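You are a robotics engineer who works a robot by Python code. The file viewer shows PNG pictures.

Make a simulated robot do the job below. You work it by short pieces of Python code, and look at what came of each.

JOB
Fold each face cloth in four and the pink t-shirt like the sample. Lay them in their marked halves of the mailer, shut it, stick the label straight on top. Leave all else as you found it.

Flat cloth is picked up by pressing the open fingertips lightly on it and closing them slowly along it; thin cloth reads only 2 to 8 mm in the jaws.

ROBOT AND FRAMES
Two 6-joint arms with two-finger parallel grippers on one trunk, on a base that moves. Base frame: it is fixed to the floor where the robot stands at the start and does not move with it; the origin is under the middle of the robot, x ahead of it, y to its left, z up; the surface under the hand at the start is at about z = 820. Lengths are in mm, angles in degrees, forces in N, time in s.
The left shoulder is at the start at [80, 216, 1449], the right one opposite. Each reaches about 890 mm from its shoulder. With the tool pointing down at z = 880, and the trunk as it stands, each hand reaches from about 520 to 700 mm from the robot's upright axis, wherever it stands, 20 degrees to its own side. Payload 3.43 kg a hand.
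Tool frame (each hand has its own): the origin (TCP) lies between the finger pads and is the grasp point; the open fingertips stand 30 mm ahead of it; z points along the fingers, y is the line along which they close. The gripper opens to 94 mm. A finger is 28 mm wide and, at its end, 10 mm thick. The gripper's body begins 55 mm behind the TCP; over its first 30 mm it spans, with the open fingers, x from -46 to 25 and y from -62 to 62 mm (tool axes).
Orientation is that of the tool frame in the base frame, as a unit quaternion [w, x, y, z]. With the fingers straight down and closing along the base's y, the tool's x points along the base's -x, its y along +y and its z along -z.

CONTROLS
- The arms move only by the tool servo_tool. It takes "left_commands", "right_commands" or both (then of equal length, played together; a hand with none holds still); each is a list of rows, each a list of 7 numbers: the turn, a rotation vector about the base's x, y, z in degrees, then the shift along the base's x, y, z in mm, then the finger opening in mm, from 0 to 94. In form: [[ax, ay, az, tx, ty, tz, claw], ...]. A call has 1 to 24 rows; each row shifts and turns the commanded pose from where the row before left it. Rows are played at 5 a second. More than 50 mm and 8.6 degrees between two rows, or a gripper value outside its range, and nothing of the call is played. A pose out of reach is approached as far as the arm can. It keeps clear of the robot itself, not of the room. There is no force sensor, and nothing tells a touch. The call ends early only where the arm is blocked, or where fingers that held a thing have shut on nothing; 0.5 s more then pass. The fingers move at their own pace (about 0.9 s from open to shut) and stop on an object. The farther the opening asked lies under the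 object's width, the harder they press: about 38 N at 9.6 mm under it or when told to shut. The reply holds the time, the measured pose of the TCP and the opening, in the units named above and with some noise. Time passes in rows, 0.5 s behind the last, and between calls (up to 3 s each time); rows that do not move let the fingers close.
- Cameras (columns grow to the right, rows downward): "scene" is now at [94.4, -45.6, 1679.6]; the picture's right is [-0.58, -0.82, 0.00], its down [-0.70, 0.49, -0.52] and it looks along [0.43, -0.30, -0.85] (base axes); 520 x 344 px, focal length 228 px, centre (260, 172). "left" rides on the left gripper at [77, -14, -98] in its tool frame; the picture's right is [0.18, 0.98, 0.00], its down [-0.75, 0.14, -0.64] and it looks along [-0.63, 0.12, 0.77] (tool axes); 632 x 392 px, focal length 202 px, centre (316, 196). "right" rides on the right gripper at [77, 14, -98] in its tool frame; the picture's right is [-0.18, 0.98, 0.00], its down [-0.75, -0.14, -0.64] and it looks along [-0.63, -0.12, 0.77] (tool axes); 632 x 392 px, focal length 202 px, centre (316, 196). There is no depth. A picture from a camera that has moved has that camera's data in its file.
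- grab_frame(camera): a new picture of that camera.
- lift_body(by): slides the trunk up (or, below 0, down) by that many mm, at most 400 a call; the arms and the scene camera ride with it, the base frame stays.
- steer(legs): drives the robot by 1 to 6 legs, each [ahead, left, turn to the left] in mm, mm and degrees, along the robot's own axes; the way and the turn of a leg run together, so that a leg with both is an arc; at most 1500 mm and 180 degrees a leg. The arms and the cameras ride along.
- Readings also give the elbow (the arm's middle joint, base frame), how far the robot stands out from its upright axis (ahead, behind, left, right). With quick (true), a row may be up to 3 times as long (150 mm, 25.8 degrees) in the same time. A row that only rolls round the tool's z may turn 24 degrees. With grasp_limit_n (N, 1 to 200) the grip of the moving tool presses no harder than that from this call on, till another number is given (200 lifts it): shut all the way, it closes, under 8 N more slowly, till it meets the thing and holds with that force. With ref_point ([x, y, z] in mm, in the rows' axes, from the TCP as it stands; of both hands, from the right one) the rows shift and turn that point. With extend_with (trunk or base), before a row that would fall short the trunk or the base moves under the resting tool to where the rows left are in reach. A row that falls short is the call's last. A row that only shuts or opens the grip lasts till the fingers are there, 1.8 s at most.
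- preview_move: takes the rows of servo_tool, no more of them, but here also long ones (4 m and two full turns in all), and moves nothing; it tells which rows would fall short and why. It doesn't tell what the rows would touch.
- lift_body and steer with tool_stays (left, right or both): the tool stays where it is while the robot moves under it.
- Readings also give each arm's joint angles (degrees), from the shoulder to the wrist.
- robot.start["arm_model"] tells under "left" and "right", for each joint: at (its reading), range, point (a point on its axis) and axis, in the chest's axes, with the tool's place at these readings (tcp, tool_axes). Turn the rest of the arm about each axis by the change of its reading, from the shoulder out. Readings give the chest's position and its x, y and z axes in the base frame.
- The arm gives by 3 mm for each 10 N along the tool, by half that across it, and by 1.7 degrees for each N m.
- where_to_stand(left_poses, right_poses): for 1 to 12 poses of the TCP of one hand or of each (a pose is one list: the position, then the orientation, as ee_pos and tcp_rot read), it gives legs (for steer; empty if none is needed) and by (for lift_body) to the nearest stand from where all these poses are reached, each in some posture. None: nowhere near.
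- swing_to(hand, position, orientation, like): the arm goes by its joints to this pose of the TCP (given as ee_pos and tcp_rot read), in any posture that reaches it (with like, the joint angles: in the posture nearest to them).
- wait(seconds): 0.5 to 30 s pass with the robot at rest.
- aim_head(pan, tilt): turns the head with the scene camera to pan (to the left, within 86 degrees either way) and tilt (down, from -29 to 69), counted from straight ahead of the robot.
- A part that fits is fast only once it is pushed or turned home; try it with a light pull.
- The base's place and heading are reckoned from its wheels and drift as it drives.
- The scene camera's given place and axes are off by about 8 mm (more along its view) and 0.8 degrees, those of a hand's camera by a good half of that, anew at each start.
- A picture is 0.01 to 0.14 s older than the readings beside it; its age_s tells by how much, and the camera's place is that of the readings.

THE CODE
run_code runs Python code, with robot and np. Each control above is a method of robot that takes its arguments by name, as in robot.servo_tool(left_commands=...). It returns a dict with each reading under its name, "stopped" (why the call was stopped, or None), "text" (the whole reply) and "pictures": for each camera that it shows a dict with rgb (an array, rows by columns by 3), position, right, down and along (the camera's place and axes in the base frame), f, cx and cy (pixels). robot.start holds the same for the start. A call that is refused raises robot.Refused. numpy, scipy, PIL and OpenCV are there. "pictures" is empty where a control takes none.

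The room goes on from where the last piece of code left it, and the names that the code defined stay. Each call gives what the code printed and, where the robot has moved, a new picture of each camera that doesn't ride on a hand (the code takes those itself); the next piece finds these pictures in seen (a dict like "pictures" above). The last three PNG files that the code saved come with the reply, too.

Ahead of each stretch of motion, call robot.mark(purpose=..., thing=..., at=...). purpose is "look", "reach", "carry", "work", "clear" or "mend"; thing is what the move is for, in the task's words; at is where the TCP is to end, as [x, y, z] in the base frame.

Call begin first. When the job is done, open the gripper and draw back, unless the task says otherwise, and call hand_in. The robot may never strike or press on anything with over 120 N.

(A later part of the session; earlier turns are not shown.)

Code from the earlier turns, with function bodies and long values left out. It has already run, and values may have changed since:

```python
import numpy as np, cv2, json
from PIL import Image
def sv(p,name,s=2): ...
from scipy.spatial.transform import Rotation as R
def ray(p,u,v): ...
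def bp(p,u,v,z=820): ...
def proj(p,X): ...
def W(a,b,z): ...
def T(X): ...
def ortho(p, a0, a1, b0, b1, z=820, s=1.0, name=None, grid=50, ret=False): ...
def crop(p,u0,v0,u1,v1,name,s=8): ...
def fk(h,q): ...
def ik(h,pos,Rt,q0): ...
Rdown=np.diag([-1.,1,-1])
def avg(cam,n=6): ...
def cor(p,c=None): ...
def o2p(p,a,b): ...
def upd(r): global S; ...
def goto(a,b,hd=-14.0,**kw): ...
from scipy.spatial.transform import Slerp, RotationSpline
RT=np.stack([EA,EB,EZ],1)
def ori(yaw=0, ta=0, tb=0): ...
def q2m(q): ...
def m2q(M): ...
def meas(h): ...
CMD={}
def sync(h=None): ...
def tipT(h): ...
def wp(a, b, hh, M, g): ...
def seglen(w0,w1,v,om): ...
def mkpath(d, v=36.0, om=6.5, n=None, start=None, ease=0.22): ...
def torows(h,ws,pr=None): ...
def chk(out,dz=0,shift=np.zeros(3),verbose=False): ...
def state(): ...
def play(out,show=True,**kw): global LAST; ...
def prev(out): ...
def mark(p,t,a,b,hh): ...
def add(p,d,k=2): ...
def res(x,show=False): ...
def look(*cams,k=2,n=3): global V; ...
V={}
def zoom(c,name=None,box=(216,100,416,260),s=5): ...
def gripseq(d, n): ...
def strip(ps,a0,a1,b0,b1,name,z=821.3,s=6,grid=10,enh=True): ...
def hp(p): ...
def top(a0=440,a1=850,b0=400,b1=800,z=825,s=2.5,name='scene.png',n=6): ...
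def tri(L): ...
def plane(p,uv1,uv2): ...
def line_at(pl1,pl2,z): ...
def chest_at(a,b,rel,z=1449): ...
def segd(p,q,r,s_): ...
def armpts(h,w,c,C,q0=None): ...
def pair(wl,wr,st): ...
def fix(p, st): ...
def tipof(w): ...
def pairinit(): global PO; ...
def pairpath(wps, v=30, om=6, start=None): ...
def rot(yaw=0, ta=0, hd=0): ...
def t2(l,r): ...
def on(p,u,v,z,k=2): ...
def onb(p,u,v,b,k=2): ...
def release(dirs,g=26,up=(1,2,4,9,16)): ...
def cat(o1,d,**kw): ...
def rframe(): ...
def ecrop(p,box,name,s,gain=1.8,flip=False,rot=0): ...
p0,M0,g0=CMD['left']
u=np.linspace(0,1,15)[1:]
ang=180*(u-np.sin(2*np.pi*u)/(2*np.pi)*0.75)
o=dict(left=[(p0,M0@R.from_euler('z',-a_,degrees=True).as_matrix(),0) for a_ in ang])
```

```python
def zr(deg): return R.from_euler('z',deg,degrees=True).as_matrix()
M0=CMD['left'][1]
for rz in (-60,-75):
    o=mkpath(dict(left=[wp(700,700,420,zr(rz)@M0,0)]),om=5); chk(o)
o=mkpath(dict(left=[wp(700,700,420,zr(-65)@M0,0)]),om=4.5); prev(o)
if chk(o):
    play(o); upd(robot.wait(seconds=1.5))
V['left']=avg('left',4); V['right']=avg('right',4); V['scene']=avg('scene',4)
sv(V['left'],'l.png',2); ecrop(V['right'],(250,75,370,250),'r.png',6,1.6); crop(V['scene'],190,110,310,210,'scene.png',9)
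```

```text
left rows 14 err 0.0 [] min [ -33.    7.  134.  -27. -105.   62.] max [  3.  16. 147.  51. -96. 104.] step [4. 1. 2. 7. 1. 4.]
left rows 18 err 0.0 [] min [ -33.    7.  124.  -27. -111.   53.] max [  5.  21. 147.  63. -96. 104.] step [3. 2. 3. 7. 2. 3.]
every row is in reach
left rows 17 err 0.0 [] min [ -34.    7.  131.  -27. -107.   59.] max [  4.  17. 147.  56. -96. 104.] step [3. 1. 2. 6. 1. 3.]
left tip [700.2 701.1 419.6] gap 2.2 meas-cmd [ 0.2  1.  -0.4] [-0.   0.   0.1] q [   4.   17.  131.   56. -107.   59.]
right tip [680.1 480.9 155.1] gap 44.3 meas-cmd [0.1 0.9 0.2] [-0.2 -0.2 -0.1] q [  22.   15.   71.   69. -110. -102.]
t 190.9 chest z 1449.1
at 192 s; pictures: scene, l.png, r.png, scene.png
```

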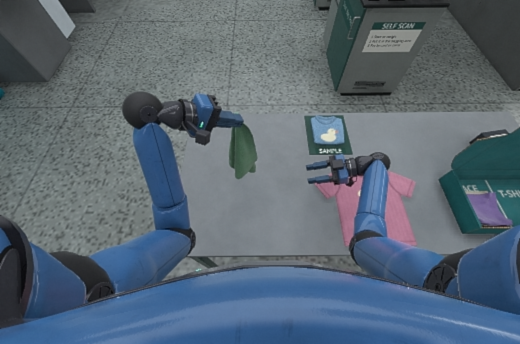

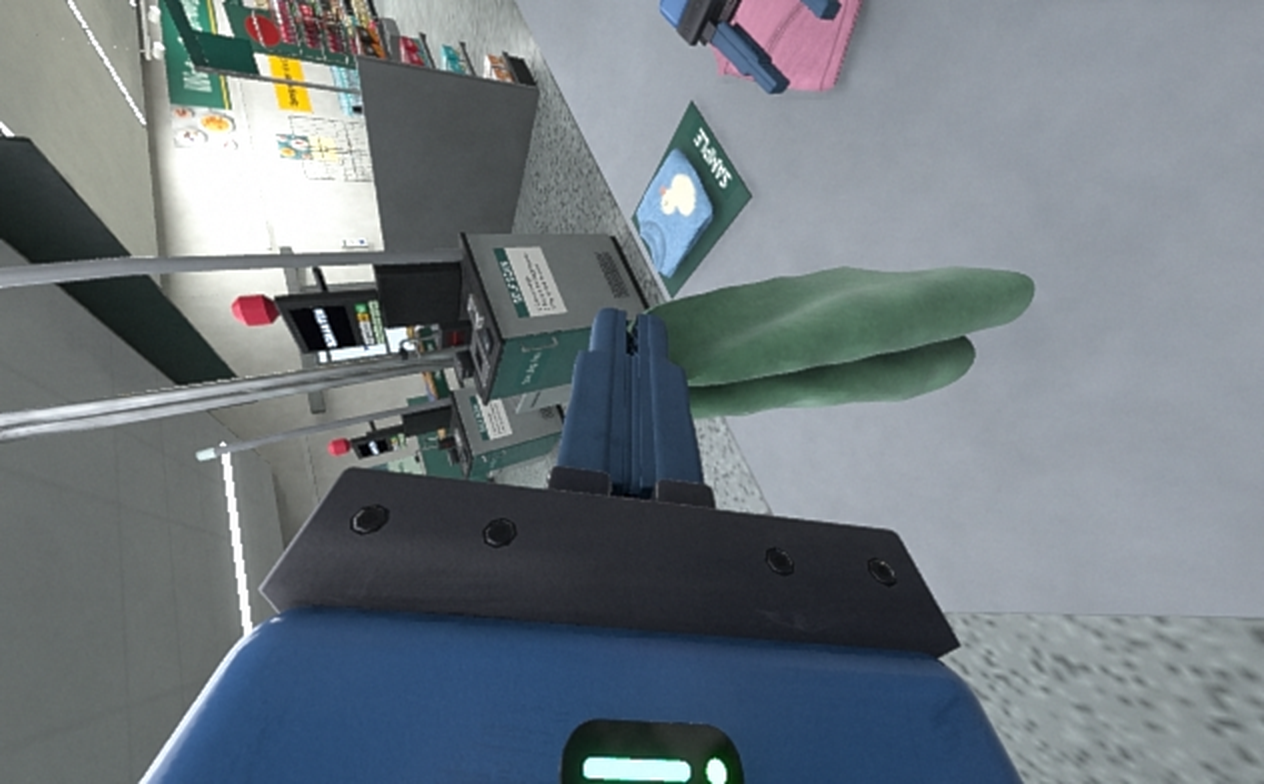

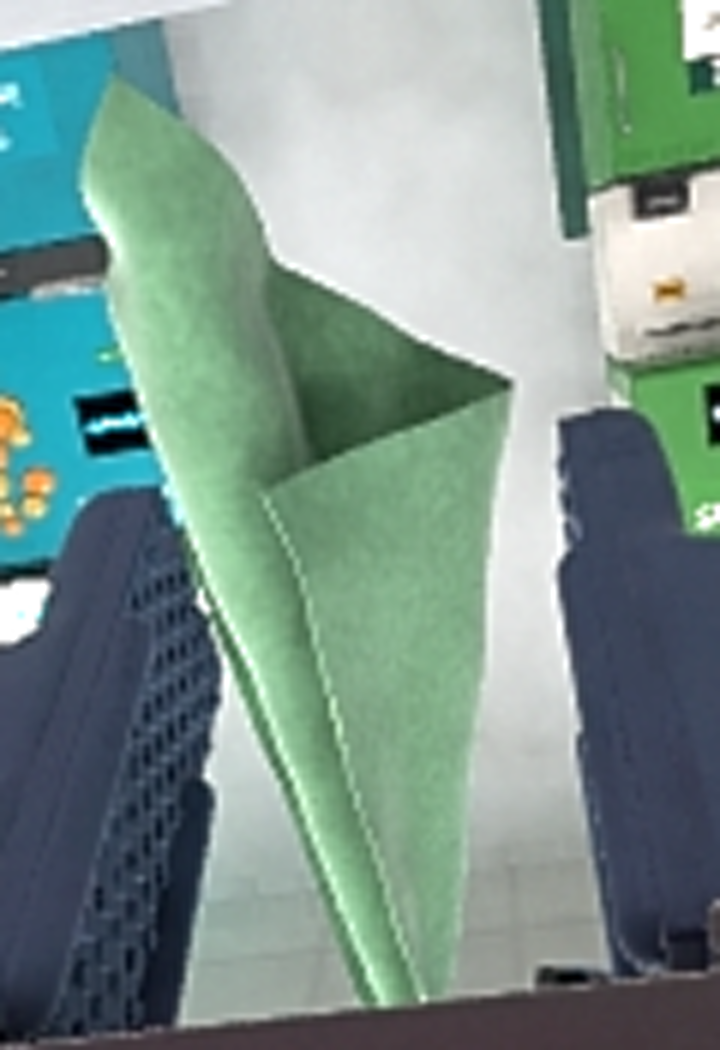

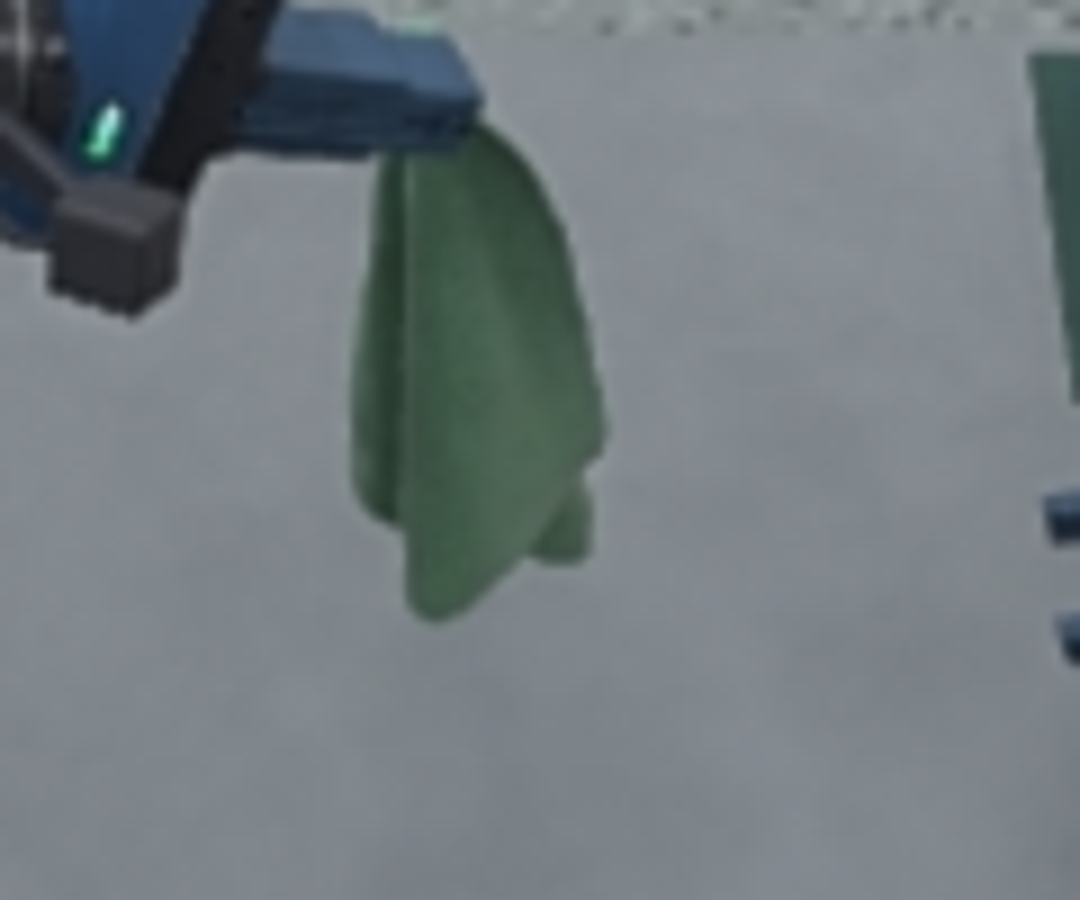

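```python
L_,R_,S_=V['left'],V['right'],V['scene']
print('A',tri([(R_,250+262/6,75+492/6),(S_,190+606/9,110+452/9),(L_,845/2,267/2)]))
print('fold',tri([(R_,250+513/6,75+383/6),(S_,190+435/9,110+622/9),(L_,1034/2,288/2)]))
print('low',tri([(R_,250+115/6,75+70/6),(S_,190+588/9,110+560/9)]))
p=avg('right',4); ecrop(p,(250,75,370,250),'r.png',6,1.6); print(np.abs(p['rgb'].astype(float)-R_['rgb'])[75:250,250:370].mean())
```

```text
A (array([730.1, 657.2, 998.6]), [[-0.8, 1.5], [1.0, -0.3], [3.8, 1.0]])
fold (array([658.7, 730.3, 987.2]), [[-0.2, -0.2], [-0.5, -0.1], [-0.6, -1.6]])
low (array([743.2, 670.7, 890.1]), [[1.4, -1.3], [0.1, -0.7]])
0.6482063492063492
at 192 s; pictures: r.png
```

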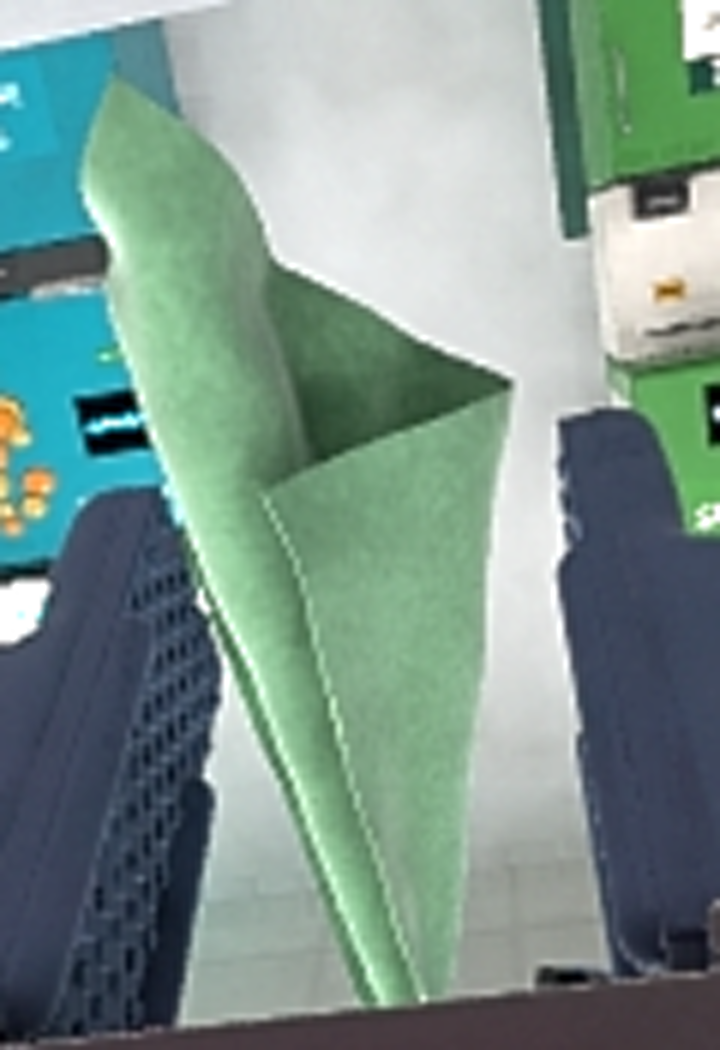

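```python
for az in (100,105,110,115):
    o=mkpath(dict(right=[wp(720,677,190,zr(az-90)@ori(90,0,76),30)])); print(az,end=' '); chk(o)
MR=zr(17)@ori(90,0,76); uu=T(MR[:,2]); print(uu)
mark('reach','green face cloth, second corner',720,676,190)
pre=np.array([719,676,190])-55*uu
o=mkpath(dict(right=[wp(*pre,MR,30)]),v=26,om=5)
if chk(o): play(o)
R1=R_; V['right']=avg('right',4); ecrop(V['right'],(230,75,400,250),'r.png',6,1.6)
print((proj(cor(V['right']),W(730,657,998.6))-[230,75])*6)
```

```text
100 right rows 7 err 0.0 [] min [  -3.   15.   62.   70. -109. -101.] max [ 20.  23.  71.  75. -96. -96.] step [5. 2. 3. 1. 3. 2.]
105 right rows 7 err 0.0 [] min [  -4.   15.   56.   70. -109. -101.] max [  20.   27.   71.   74. -100.  -99.] step [5. 3. 4. 1. 2. 1.]
110 right rows 7 err 0.0 [] min [  -4.   15.   48.   70. -110. -104.] max [  20.   32.   70.   73. -103. -100.] step [5. 4. 6. 1. 1. 2.]
115 right rows 7 err 0.0 [] min [  -5.   16.   38.   69. -110. -110.] max [  20.   37.   70.   71. -106. -101.] step [5. 5. 9. 1. 1. 3.]
[-0.28368702  0.92789842 -0.2419219 ]
right rows 8 err 0.0 [] min [   2.   16.   51.   69. -110. -103.] max [  21.   31.   70.   73. -107. -100.] step [3. 3. 4. 1. 1. 1.]
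left tip [700.4 701.  420.3] gap 2.2 meas-cmd [0.4 1.  0.3] [-0.1  0.1  0.1] q [   4.   18.  131.   56. -107.   59.]
right tip [734.  626.  203.4] gap 30.5 meas-cmd [-0.6  1.   0. ] [ 0.2 -0.   0. ] q [   2.   31.   51.   73. -106. -102.]
t 194.6 chest z 1449.1
[438.54180327 300.27281501]
at 195 s; pictures: scene, r.png
```

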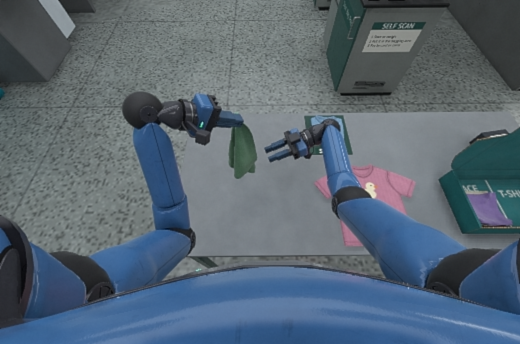

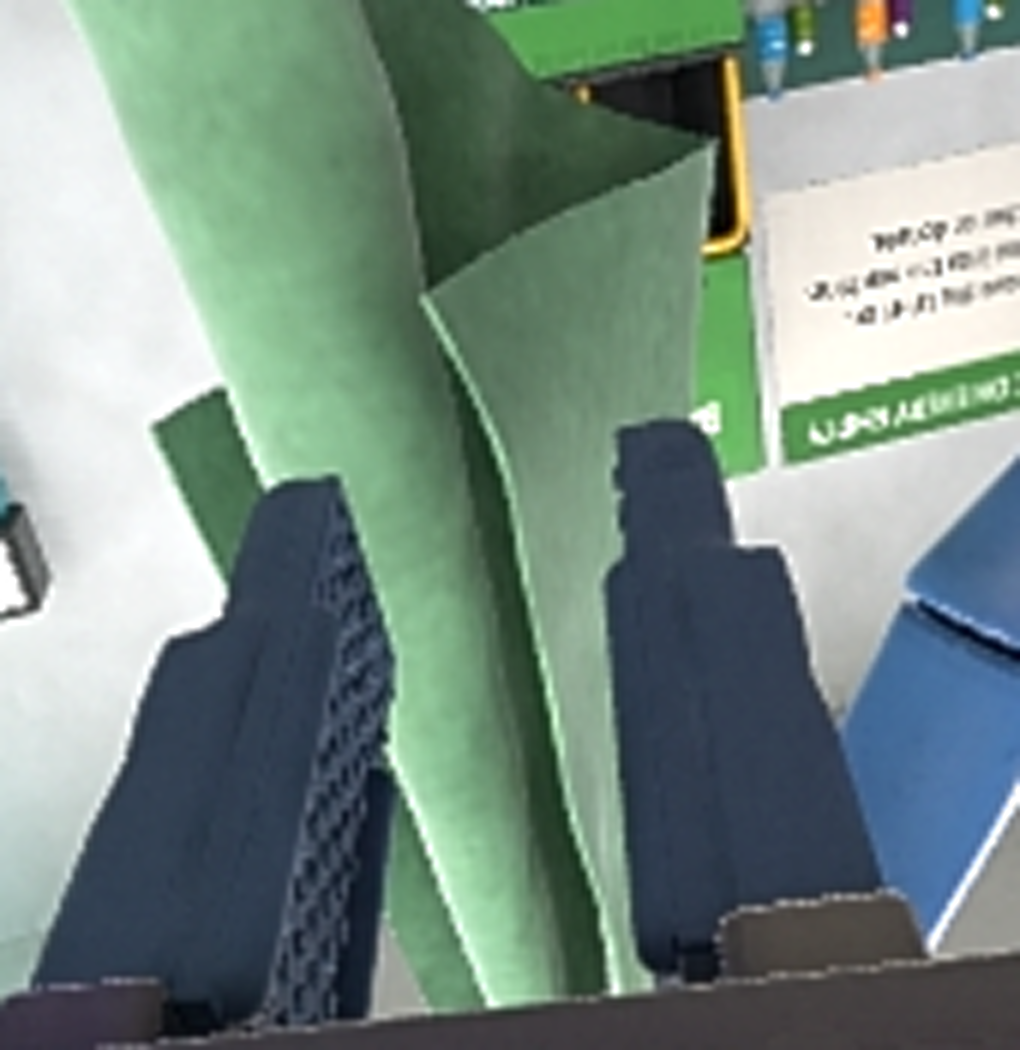

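```python
R2=V['right']
A=tri([(R1,250+262/6,75+492/6),(R2,230+423/6,75+296/6),(S_,190+606/9,110+452/9)]); print('A',A)
print('A2',tri([(R1,250+262/6,75+492/6),(R2,230+423/6,75+296/6)]))
print('edge',tri([(R1,250+300/6,75+580/6),(R2,230+503/6,75+470/6)]))
print('fold',tri([(R1,250+513/6,75+383/6),(R2,230+715/6,75+145/6)]))
p,M,g=meas('right')
def tool(h,X): p,M,g=meas(h); return (M.T@(RT@np.array(X,float)-p)).round(1)
print(tool('right',A[0]),tool('right',(658.7,730.3,987.2)))
```

```text
A (array([730.1, 661.2, 997.5]), [[-0.5, 0.3], [1.3, -1.0], [-0.1, -0.1]])
A2 (array([730.4, 667.2, 998.4]), [[0.1, 0.2], [-0.1, -0.3]])
edge (array([ 724.2,  663.3, 1023.7]), [[0.1, 0.4], [-0.2, -0.8]])
fold (array([658.2, 731.5, 988.3]), [[0.1, 0.4], [-0.2, -0.6]])
[16.9 -6.5 70. ] [  6.1  41.6 156.9]
at 195 s; pictures: none, as the robot has not moved
```

```python
p0,M0,g0=CMD['right']
o=mkpath(dict(right=[(p0+M0@np.array([4.5,-1,30]),M0,24),(p0+M0@np.array([4.5,-1,60]),M0,24)]),v=12)
if chk(o): play(o)
V['right']=avg('right',4); ecrop(V['right'],(230,75,400,250),'r.png',6,1.6); V['scene']=avg('scene',4); crop(V['scene'],210,115,300,190,'scene.png',11)
```

```text
right rows 7 err 0.0 [] min [  -4.   29.   51.   73. -106. -103.] max [   1.   31.   51.   74. -100. -103.] step [1. 0. 0. 0. 1. 0.]
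left tip [700.4 701.2 420.2] gap 2.2 meas-cmd [0.4 1.2 0.2] [-0.1  0.1  0.1] q [   4.   18.  131.   56. -107.   59.]
right tip [718.4 680.  185.2] gap 24.3 meas-cmd [-0.5  0.2  0.8] [-0.1 -0.  -0. ] q [  -4.   29.   52.   74. -100. -102.]
t 197.0 chest z 1449.1
at 197 s; pictures: scene, r.png, scene.png
```

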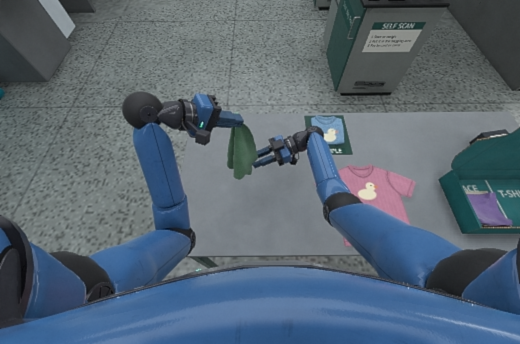

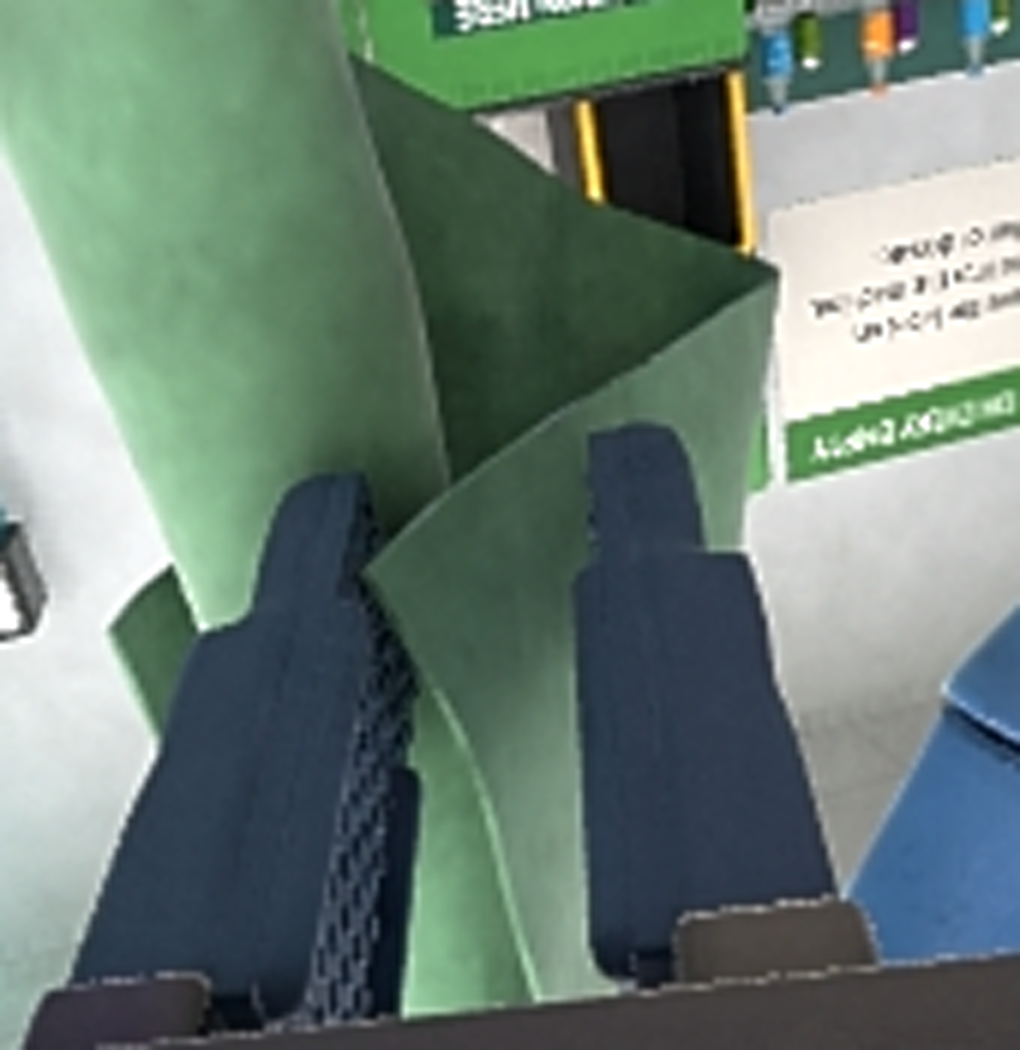

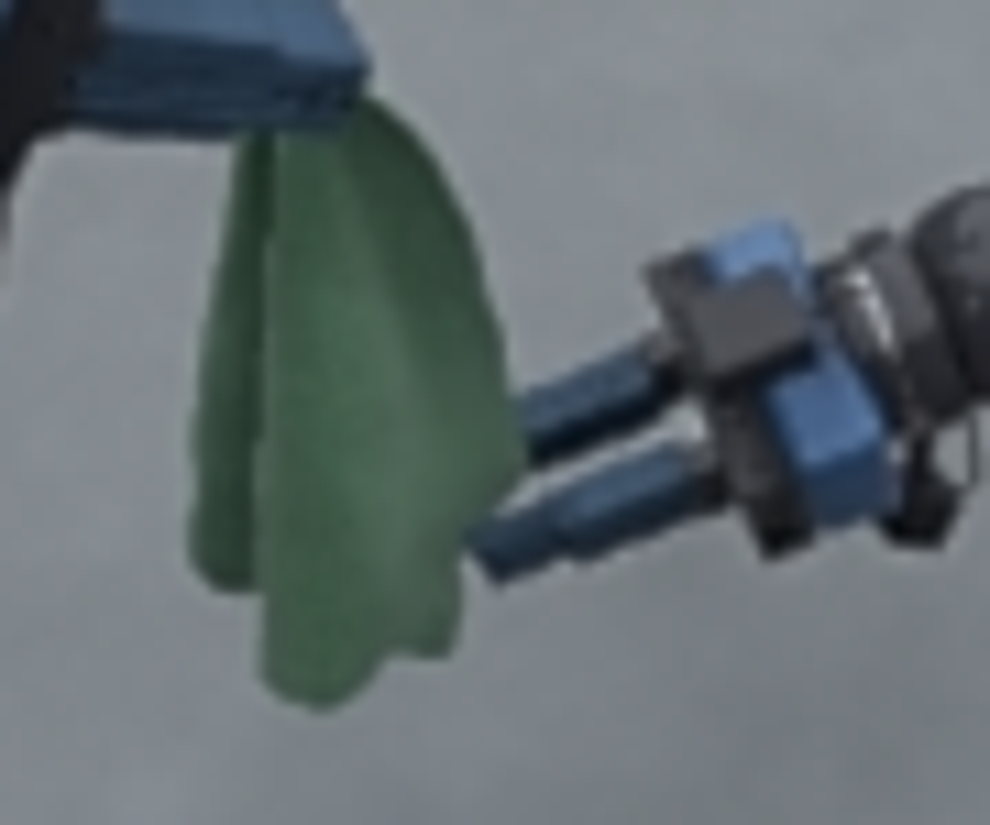

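```python
mark('work','green face cloth, grip second corner',718,680,185)
p0,M0,g0=CMD['right']
play(dict(right=[(p0,M0,0)]))
V['right']=avg('right',4); ecrop(V['right'],(230,75,400,250),'r.png',6,1.6)
```

```text
left tip [700.4 701.2 420.2] gap 2.2 meas-cmd [0.4 1.2 0.2] [-0.1  0.1  0.1] q [   4.   18.  131.   56. -107.   59.]
right tip [719.1 680.2 184.5] gap 5.4 meas-cmd [0.2 0.3 0.1] [-0.1 -0.  -0. ] q [  -4.   29.   52.   74. -100. -102.]
t 198.1 chest z 1449.1
at 198 s; pictures: scene, r.png
```

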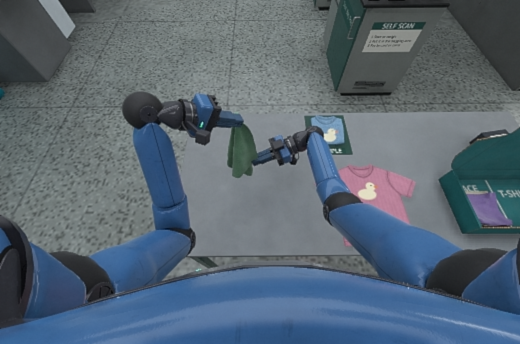

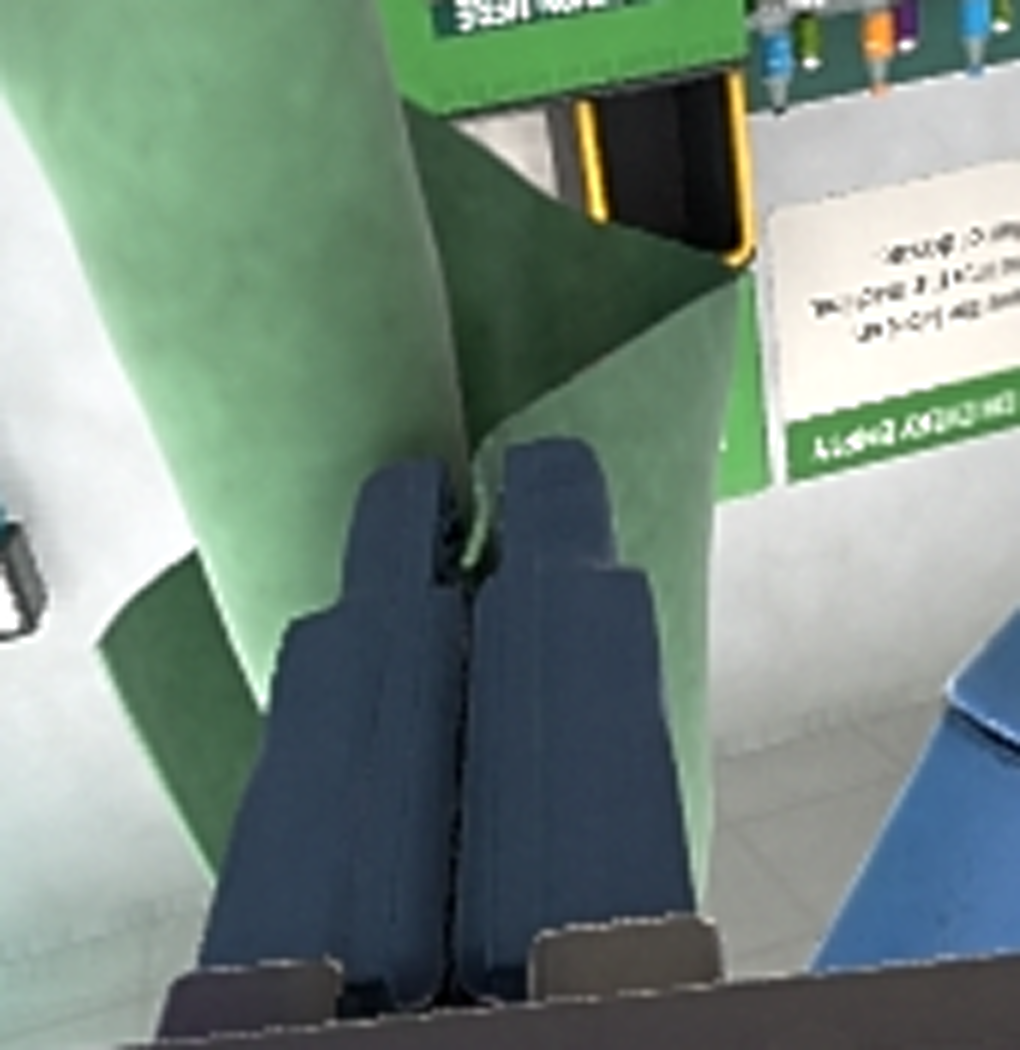

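```python
def ori2(yaw,ta,tb):
    return RT@R.from_rotvec([0,-np.radians(ta),0]).as_matrix()@R.from_rotvec([np.radians(tb),0,0]).as_matrix()@zr(yaw)@Rdown
mark('work','green face cloth, spread by two corners',690,500,310)
def sl(M0,M1,t): return Slerp([0,1],R.from_matrix([M0,M1]))([t]).as_matrix()[0]
ML0,MR0=CMD['left'][1],CMD['right'][1]; ML1,MR1=ori2(90,38,-50),ori2(90,38,12)
Lw=[];Rw=[]
for t in (0.25,0.5,0.75,1):
    l=np.array([700-15*t,700+40*t,420-108*t**1.5]); ph=np.radians(5+85*t); rr=236-14*np.sin(np.pi*t)
    r_=l+[19*(1-t),-rr*np.sin(ph),-rr*np.cos(ph)]
    Lw.append(wp(*l,sl(ML0,ML1,t),0)); Rw.append(wp(*r_,sl(MR0,MR1,t),0))
o=mkpath(dict(left=Lw,right=Rw),v=17,om=5); prev(o)
if chk(o): play(o)
look('left','right','scene'); crop(V['scene'],190,110,350,240,'scene.png',8)
```

```text
every row is in reach
left rows 19 err 0.0 [] min [   4.    2.  125.   56. -107.   60.] max [ 11.  17. 131.  56. -96.  84.] step [0. 1. 1. 0. 1. 2.]
right rows 19 err 0.0 [] min [  -6.    1.   56.    9. -104. -101.] max [   5.   27.  140.   73. -100.  -84.] step [3. 3. 8. 5. 0. 3.]
left tip [685.7 739.  312.2] gap 2.2 meas-cmd [ 0.7 -0.9  0. ] [-0.4 -0.1 -0.1] q [ 11.   2. 125.  57. -96.  84.]
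right tip [685.1 505.4 312.3] gap 5.1 meas-cmd [0.1 1.5 0.3] [-0.1  0.  -0.2] q [  -7.    2.  140.    8. -103.  -83.]
t 202.9 chest z 1449.1
at 204 s; pictures: scene, left.png, right.png, scene.png
```

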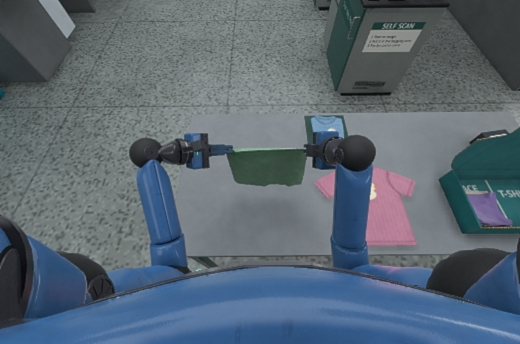

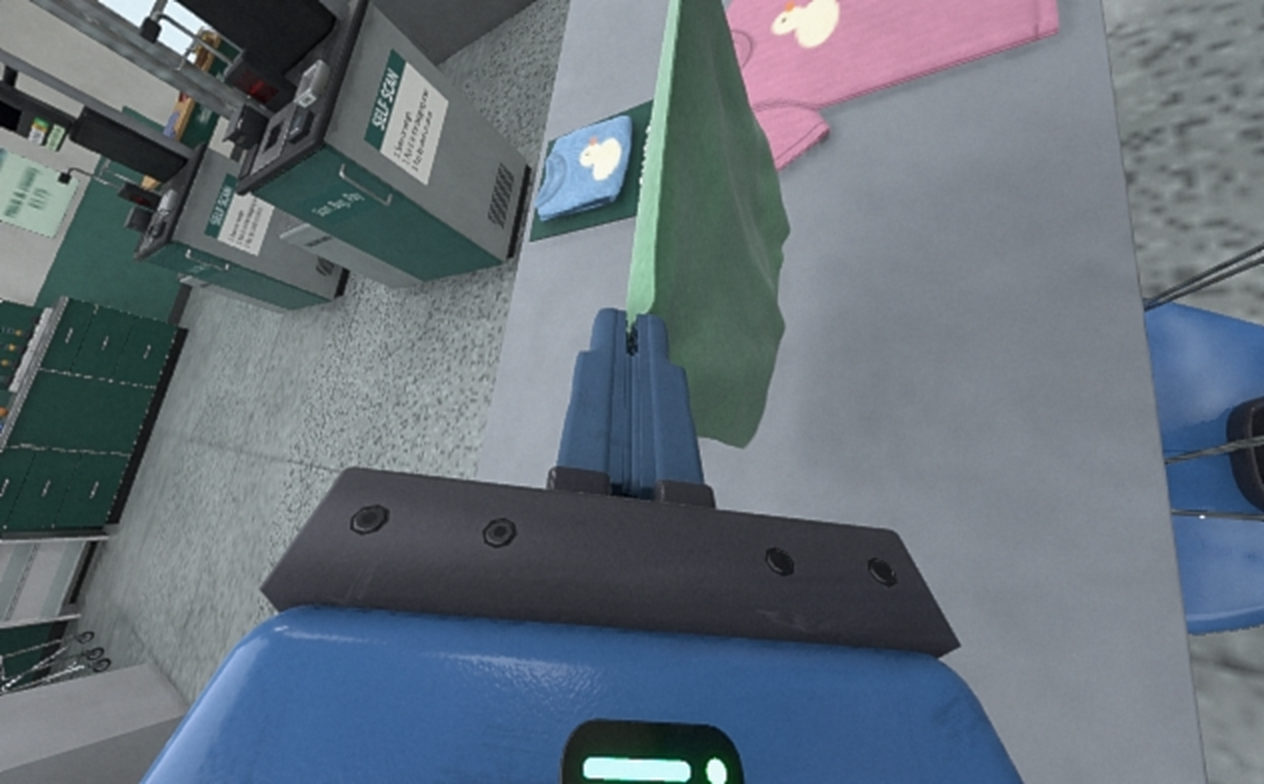

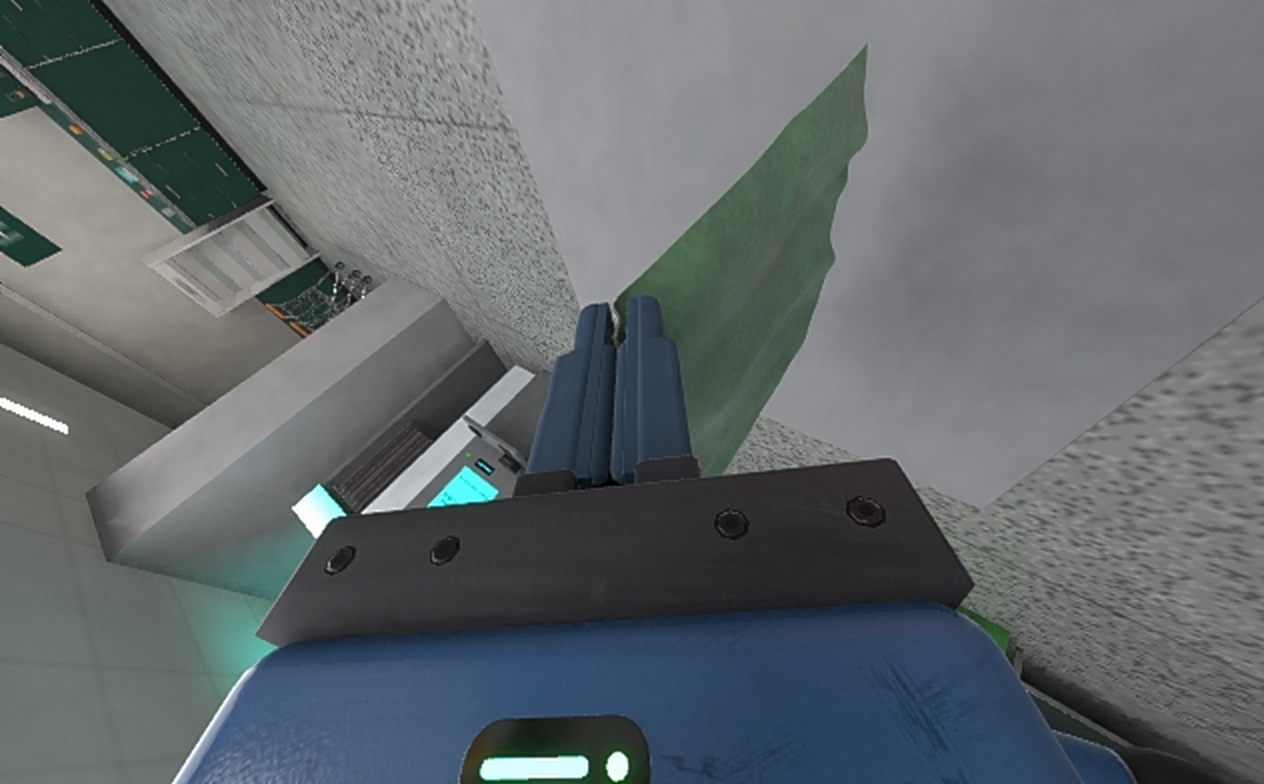

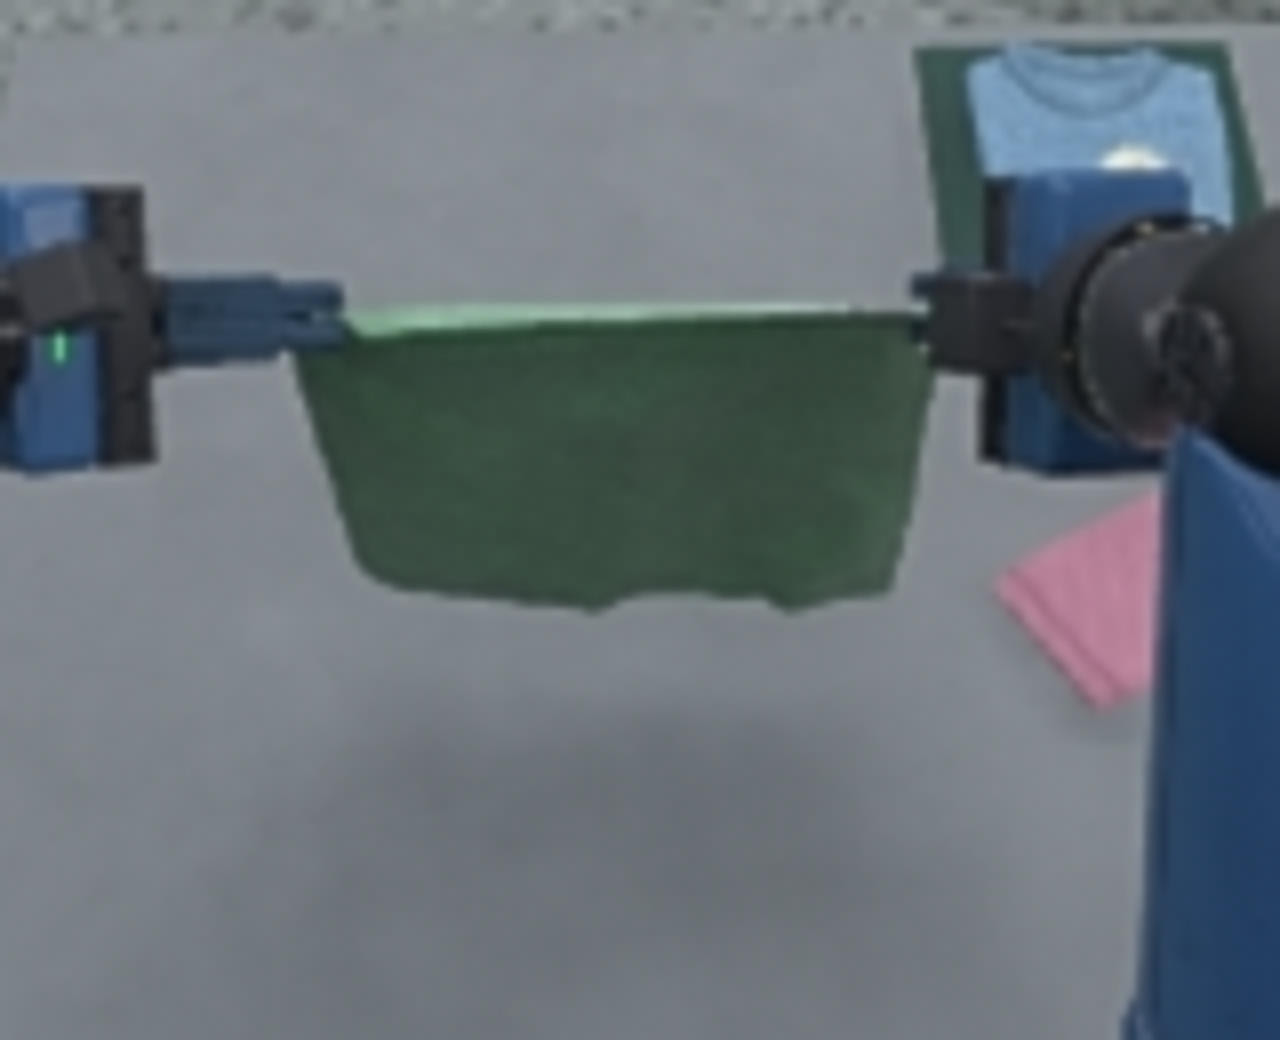

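```python
state()
look('right'); V['scene']=avg('scene',3)
print('low right',tri([(V['right'],867/2,44/2),(V['scene'],190+890/8,110+590/8)]))
mark('work','green face cloth, lay its lower half down',556,620,122)
P_=[(728,280,36,-50),(724,262,35,-50),(686,248,34,-50),(636,203,30,-49),(590,156,25,-48),(556,122,20,-47)]
o=mkpath(dict(left=[wp(a,738,h,ori2(90,ta,tb),0) for a,h,ta,tb in P_],right=[wp(a,502,h,ori2(90,ta,10),0) for a,h,ta,tb in P_]),v=[18,12,15,17,17,15],om=5)
prev(o)
if chk(o): play(o)
look('left','right'); top(480,820,420,820,z=821,s=3)
```

```text
left tip [685.7 739.  312.2] gap 2.2 meas-cmd [ 0.7 -0.9  0. ] [-0.4 -0.1 -0.1] q [ 11.   2. 125.  57. -96.  84.]
right tip [685.1 505.4 312.3] gap 5.1 meas-cmd [0.1 1.5 0.3] [-0.1  0.  -0.2] q [  -7.    2.  140.    8. -103.  -83.]
t 202.9 chest z 1449.1
low right (array([685. , 489.5, 889.9]), [[-0.2, 0.1], [0.0, 0.0]])
every row is in reach
left rows 21 err 0.0 [] min [ 10. -20. 113.  50. -96.  71.] max [ 13.   6. 123.  56. -90.  84.] step [1. 2. 4. 1. 1. 1.]
right rows 21 err 0.0 [] min [ -10.  -23.  128.    6. -102.  -84.] max [ -6.   5. 138.   8. -86. -82.] step [1. 2. 4. 1. 1. 1.]
left tip [556.5 737.5 122. ] gap 2.2 meas-cmd [ 0.5 -0.4 -0.2] [-0.6 -0.   0.2] q [ 13. -20. 116.  50. -90.  71.]
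right tip [556.6 503.1 122.3] gap 5.1 meas-cmd [0.6 1.2 0.3] [-0.3 -0.2 -0. ] q [-10. -23. 130.   6. -86. -81.]
t 208.7 chest z 1449.1
at 209 s; pictures: scene, left.png, right.png, scene.png
```

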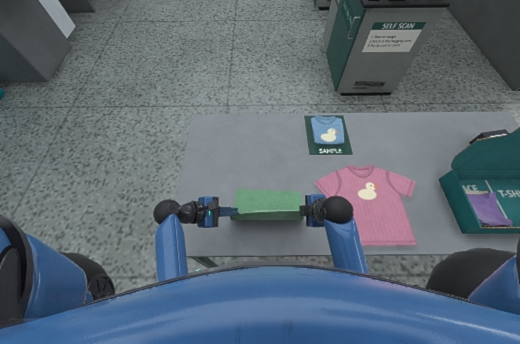

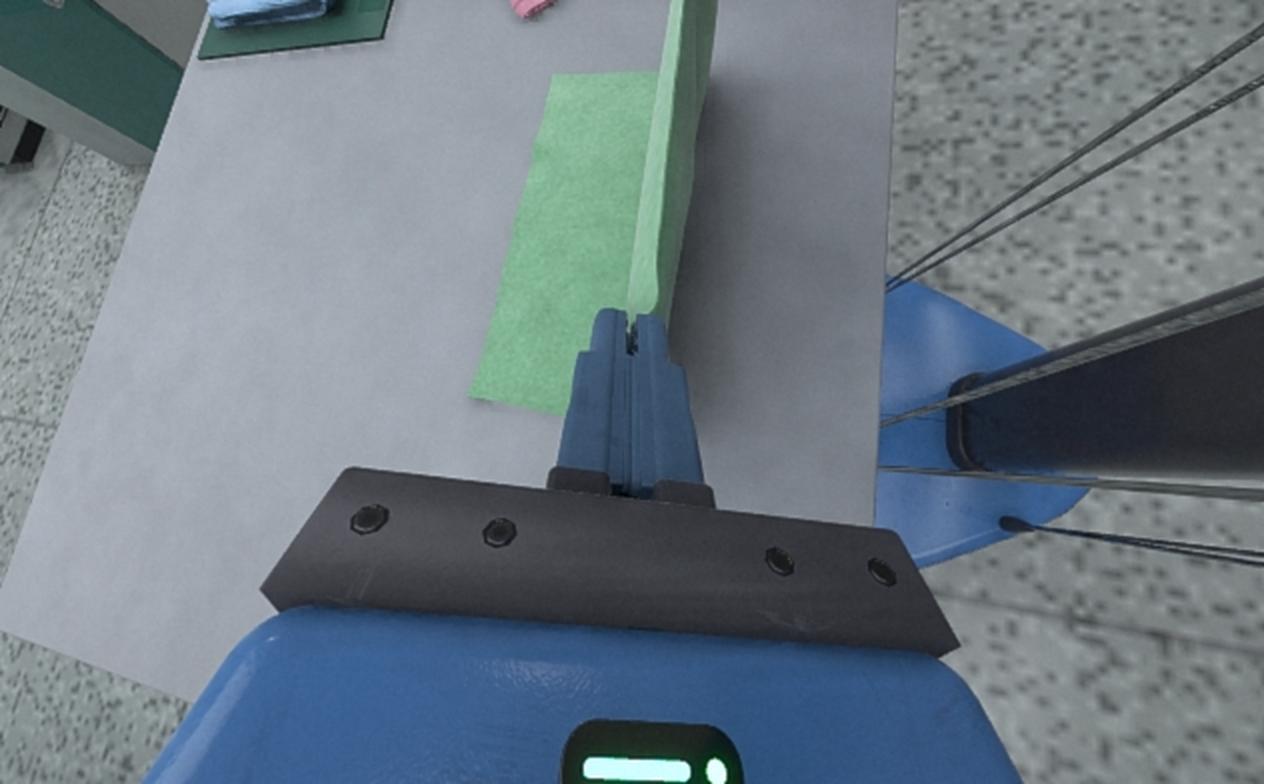

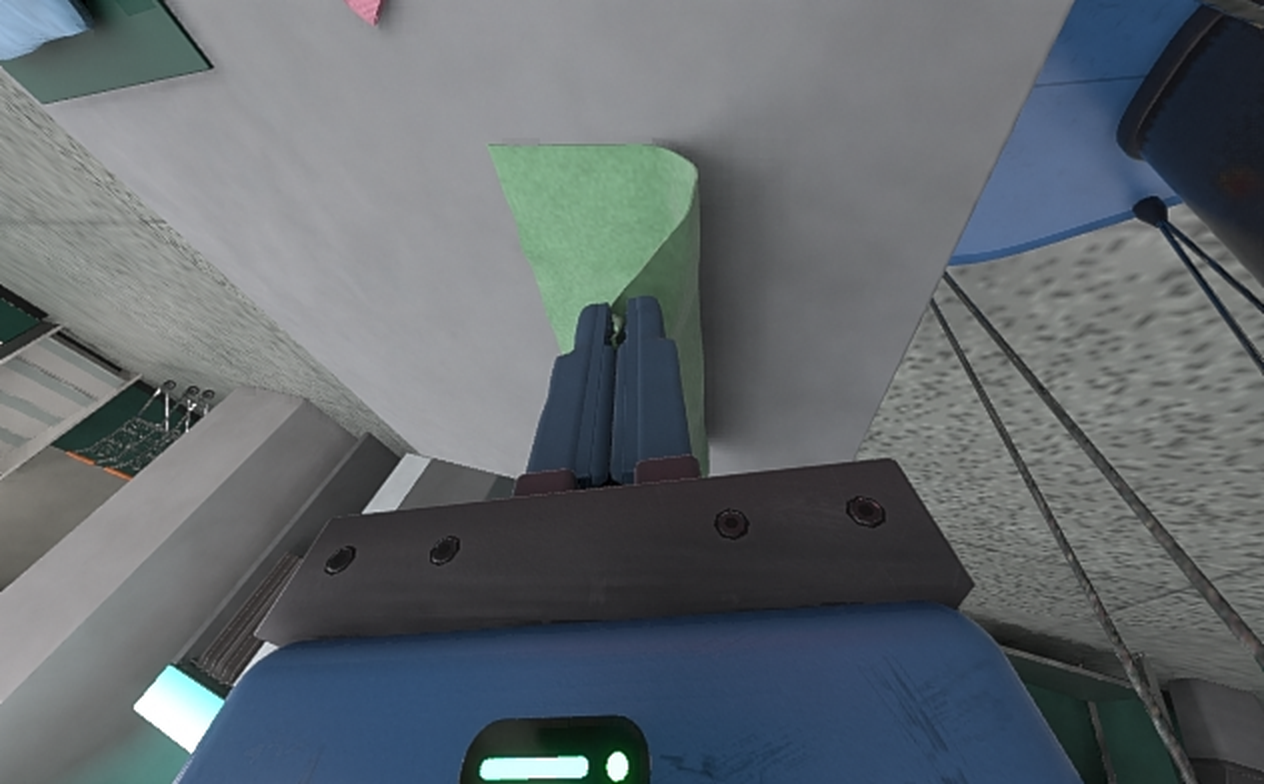

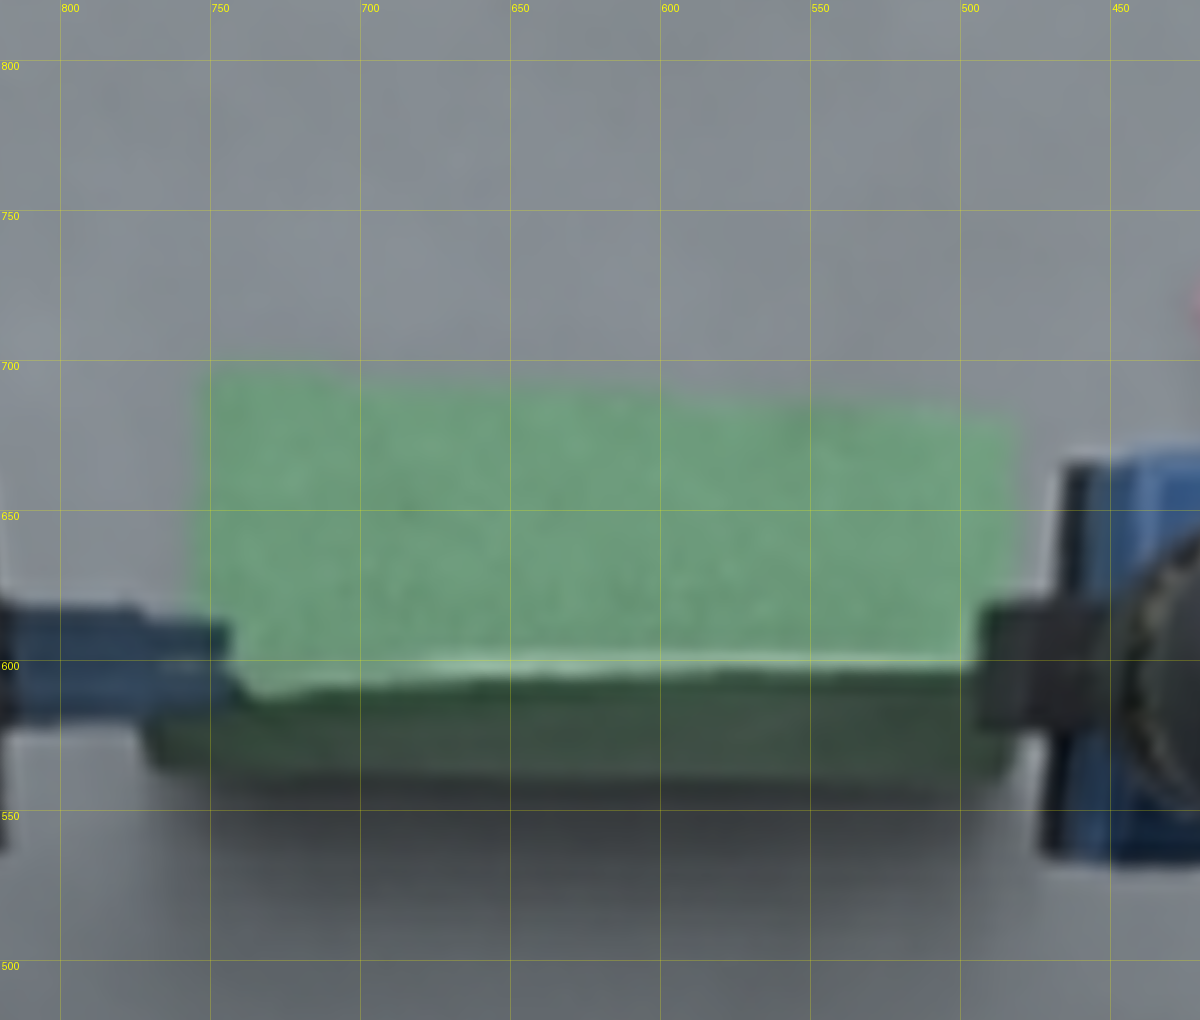

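```python
print(on(V['left'],468,397,821.3),on(V['left'],552,73,821.3),on(V['right'],488,144,821.3))
mark('work','green face cloth, first fold',668,616,17)
Lp=[(561,739,116,16),(610,738,103,6),(659,737,62,-6),(683,736,19,-13)]
Rp=[(546,503,100,16),(589,501,89,6),(631,498,53,-6),(651,497,15,-15)]
o=mkpath(dict(left=[wp(a,b,h,ori2(90,ta,-47),0) for a,b,h,ta in Lp],right=[wp(a,b,h,ori2(92,ta,8),0) for a,b,h,ta in Rp]),v=15,om=4)
prev(o)
if chk(o): play(o)
look('left','right'); top(480,820,420,820,z=824,s=3)
```

```text
[698.9 752.3 821.3] [681.6 479.5 821.3] [681.8 479.5 821.3]
every row is in reach
left rows 16 err 0.0 [] min [  7. -19.  55.  45. -98.  72.] max [ 13.  19. 115.  50. -91.  87.] step [1. 3. 6. 1. 1. 2.]
right rows 16 err 0.0 [] min [ -11.  -23.   74.    5. -104.  -85.] max [ -5.  14. 129.   9. -86. -81.] step [1. 4. 5. 1. 3. 1.]
left tip [682.4 734.7  19.3] gap 2.2 meas-cmd [-0.8 -1.2  0.3] [-0.1 -0.1  0.5] q [  7.  18.  56.  46. -92.  84.]
right tip [650.9 498.5  15.8] gap 5.1 meas-cmd [-0.1  1.6  0.8] [-0.1  0.   0. ] q [  -5.   14.   74.    9. -102.  -85.]
t 212.6 chest z 1449.1
at 213 s; pictures: scene, left.png, right.png, scene.png
```

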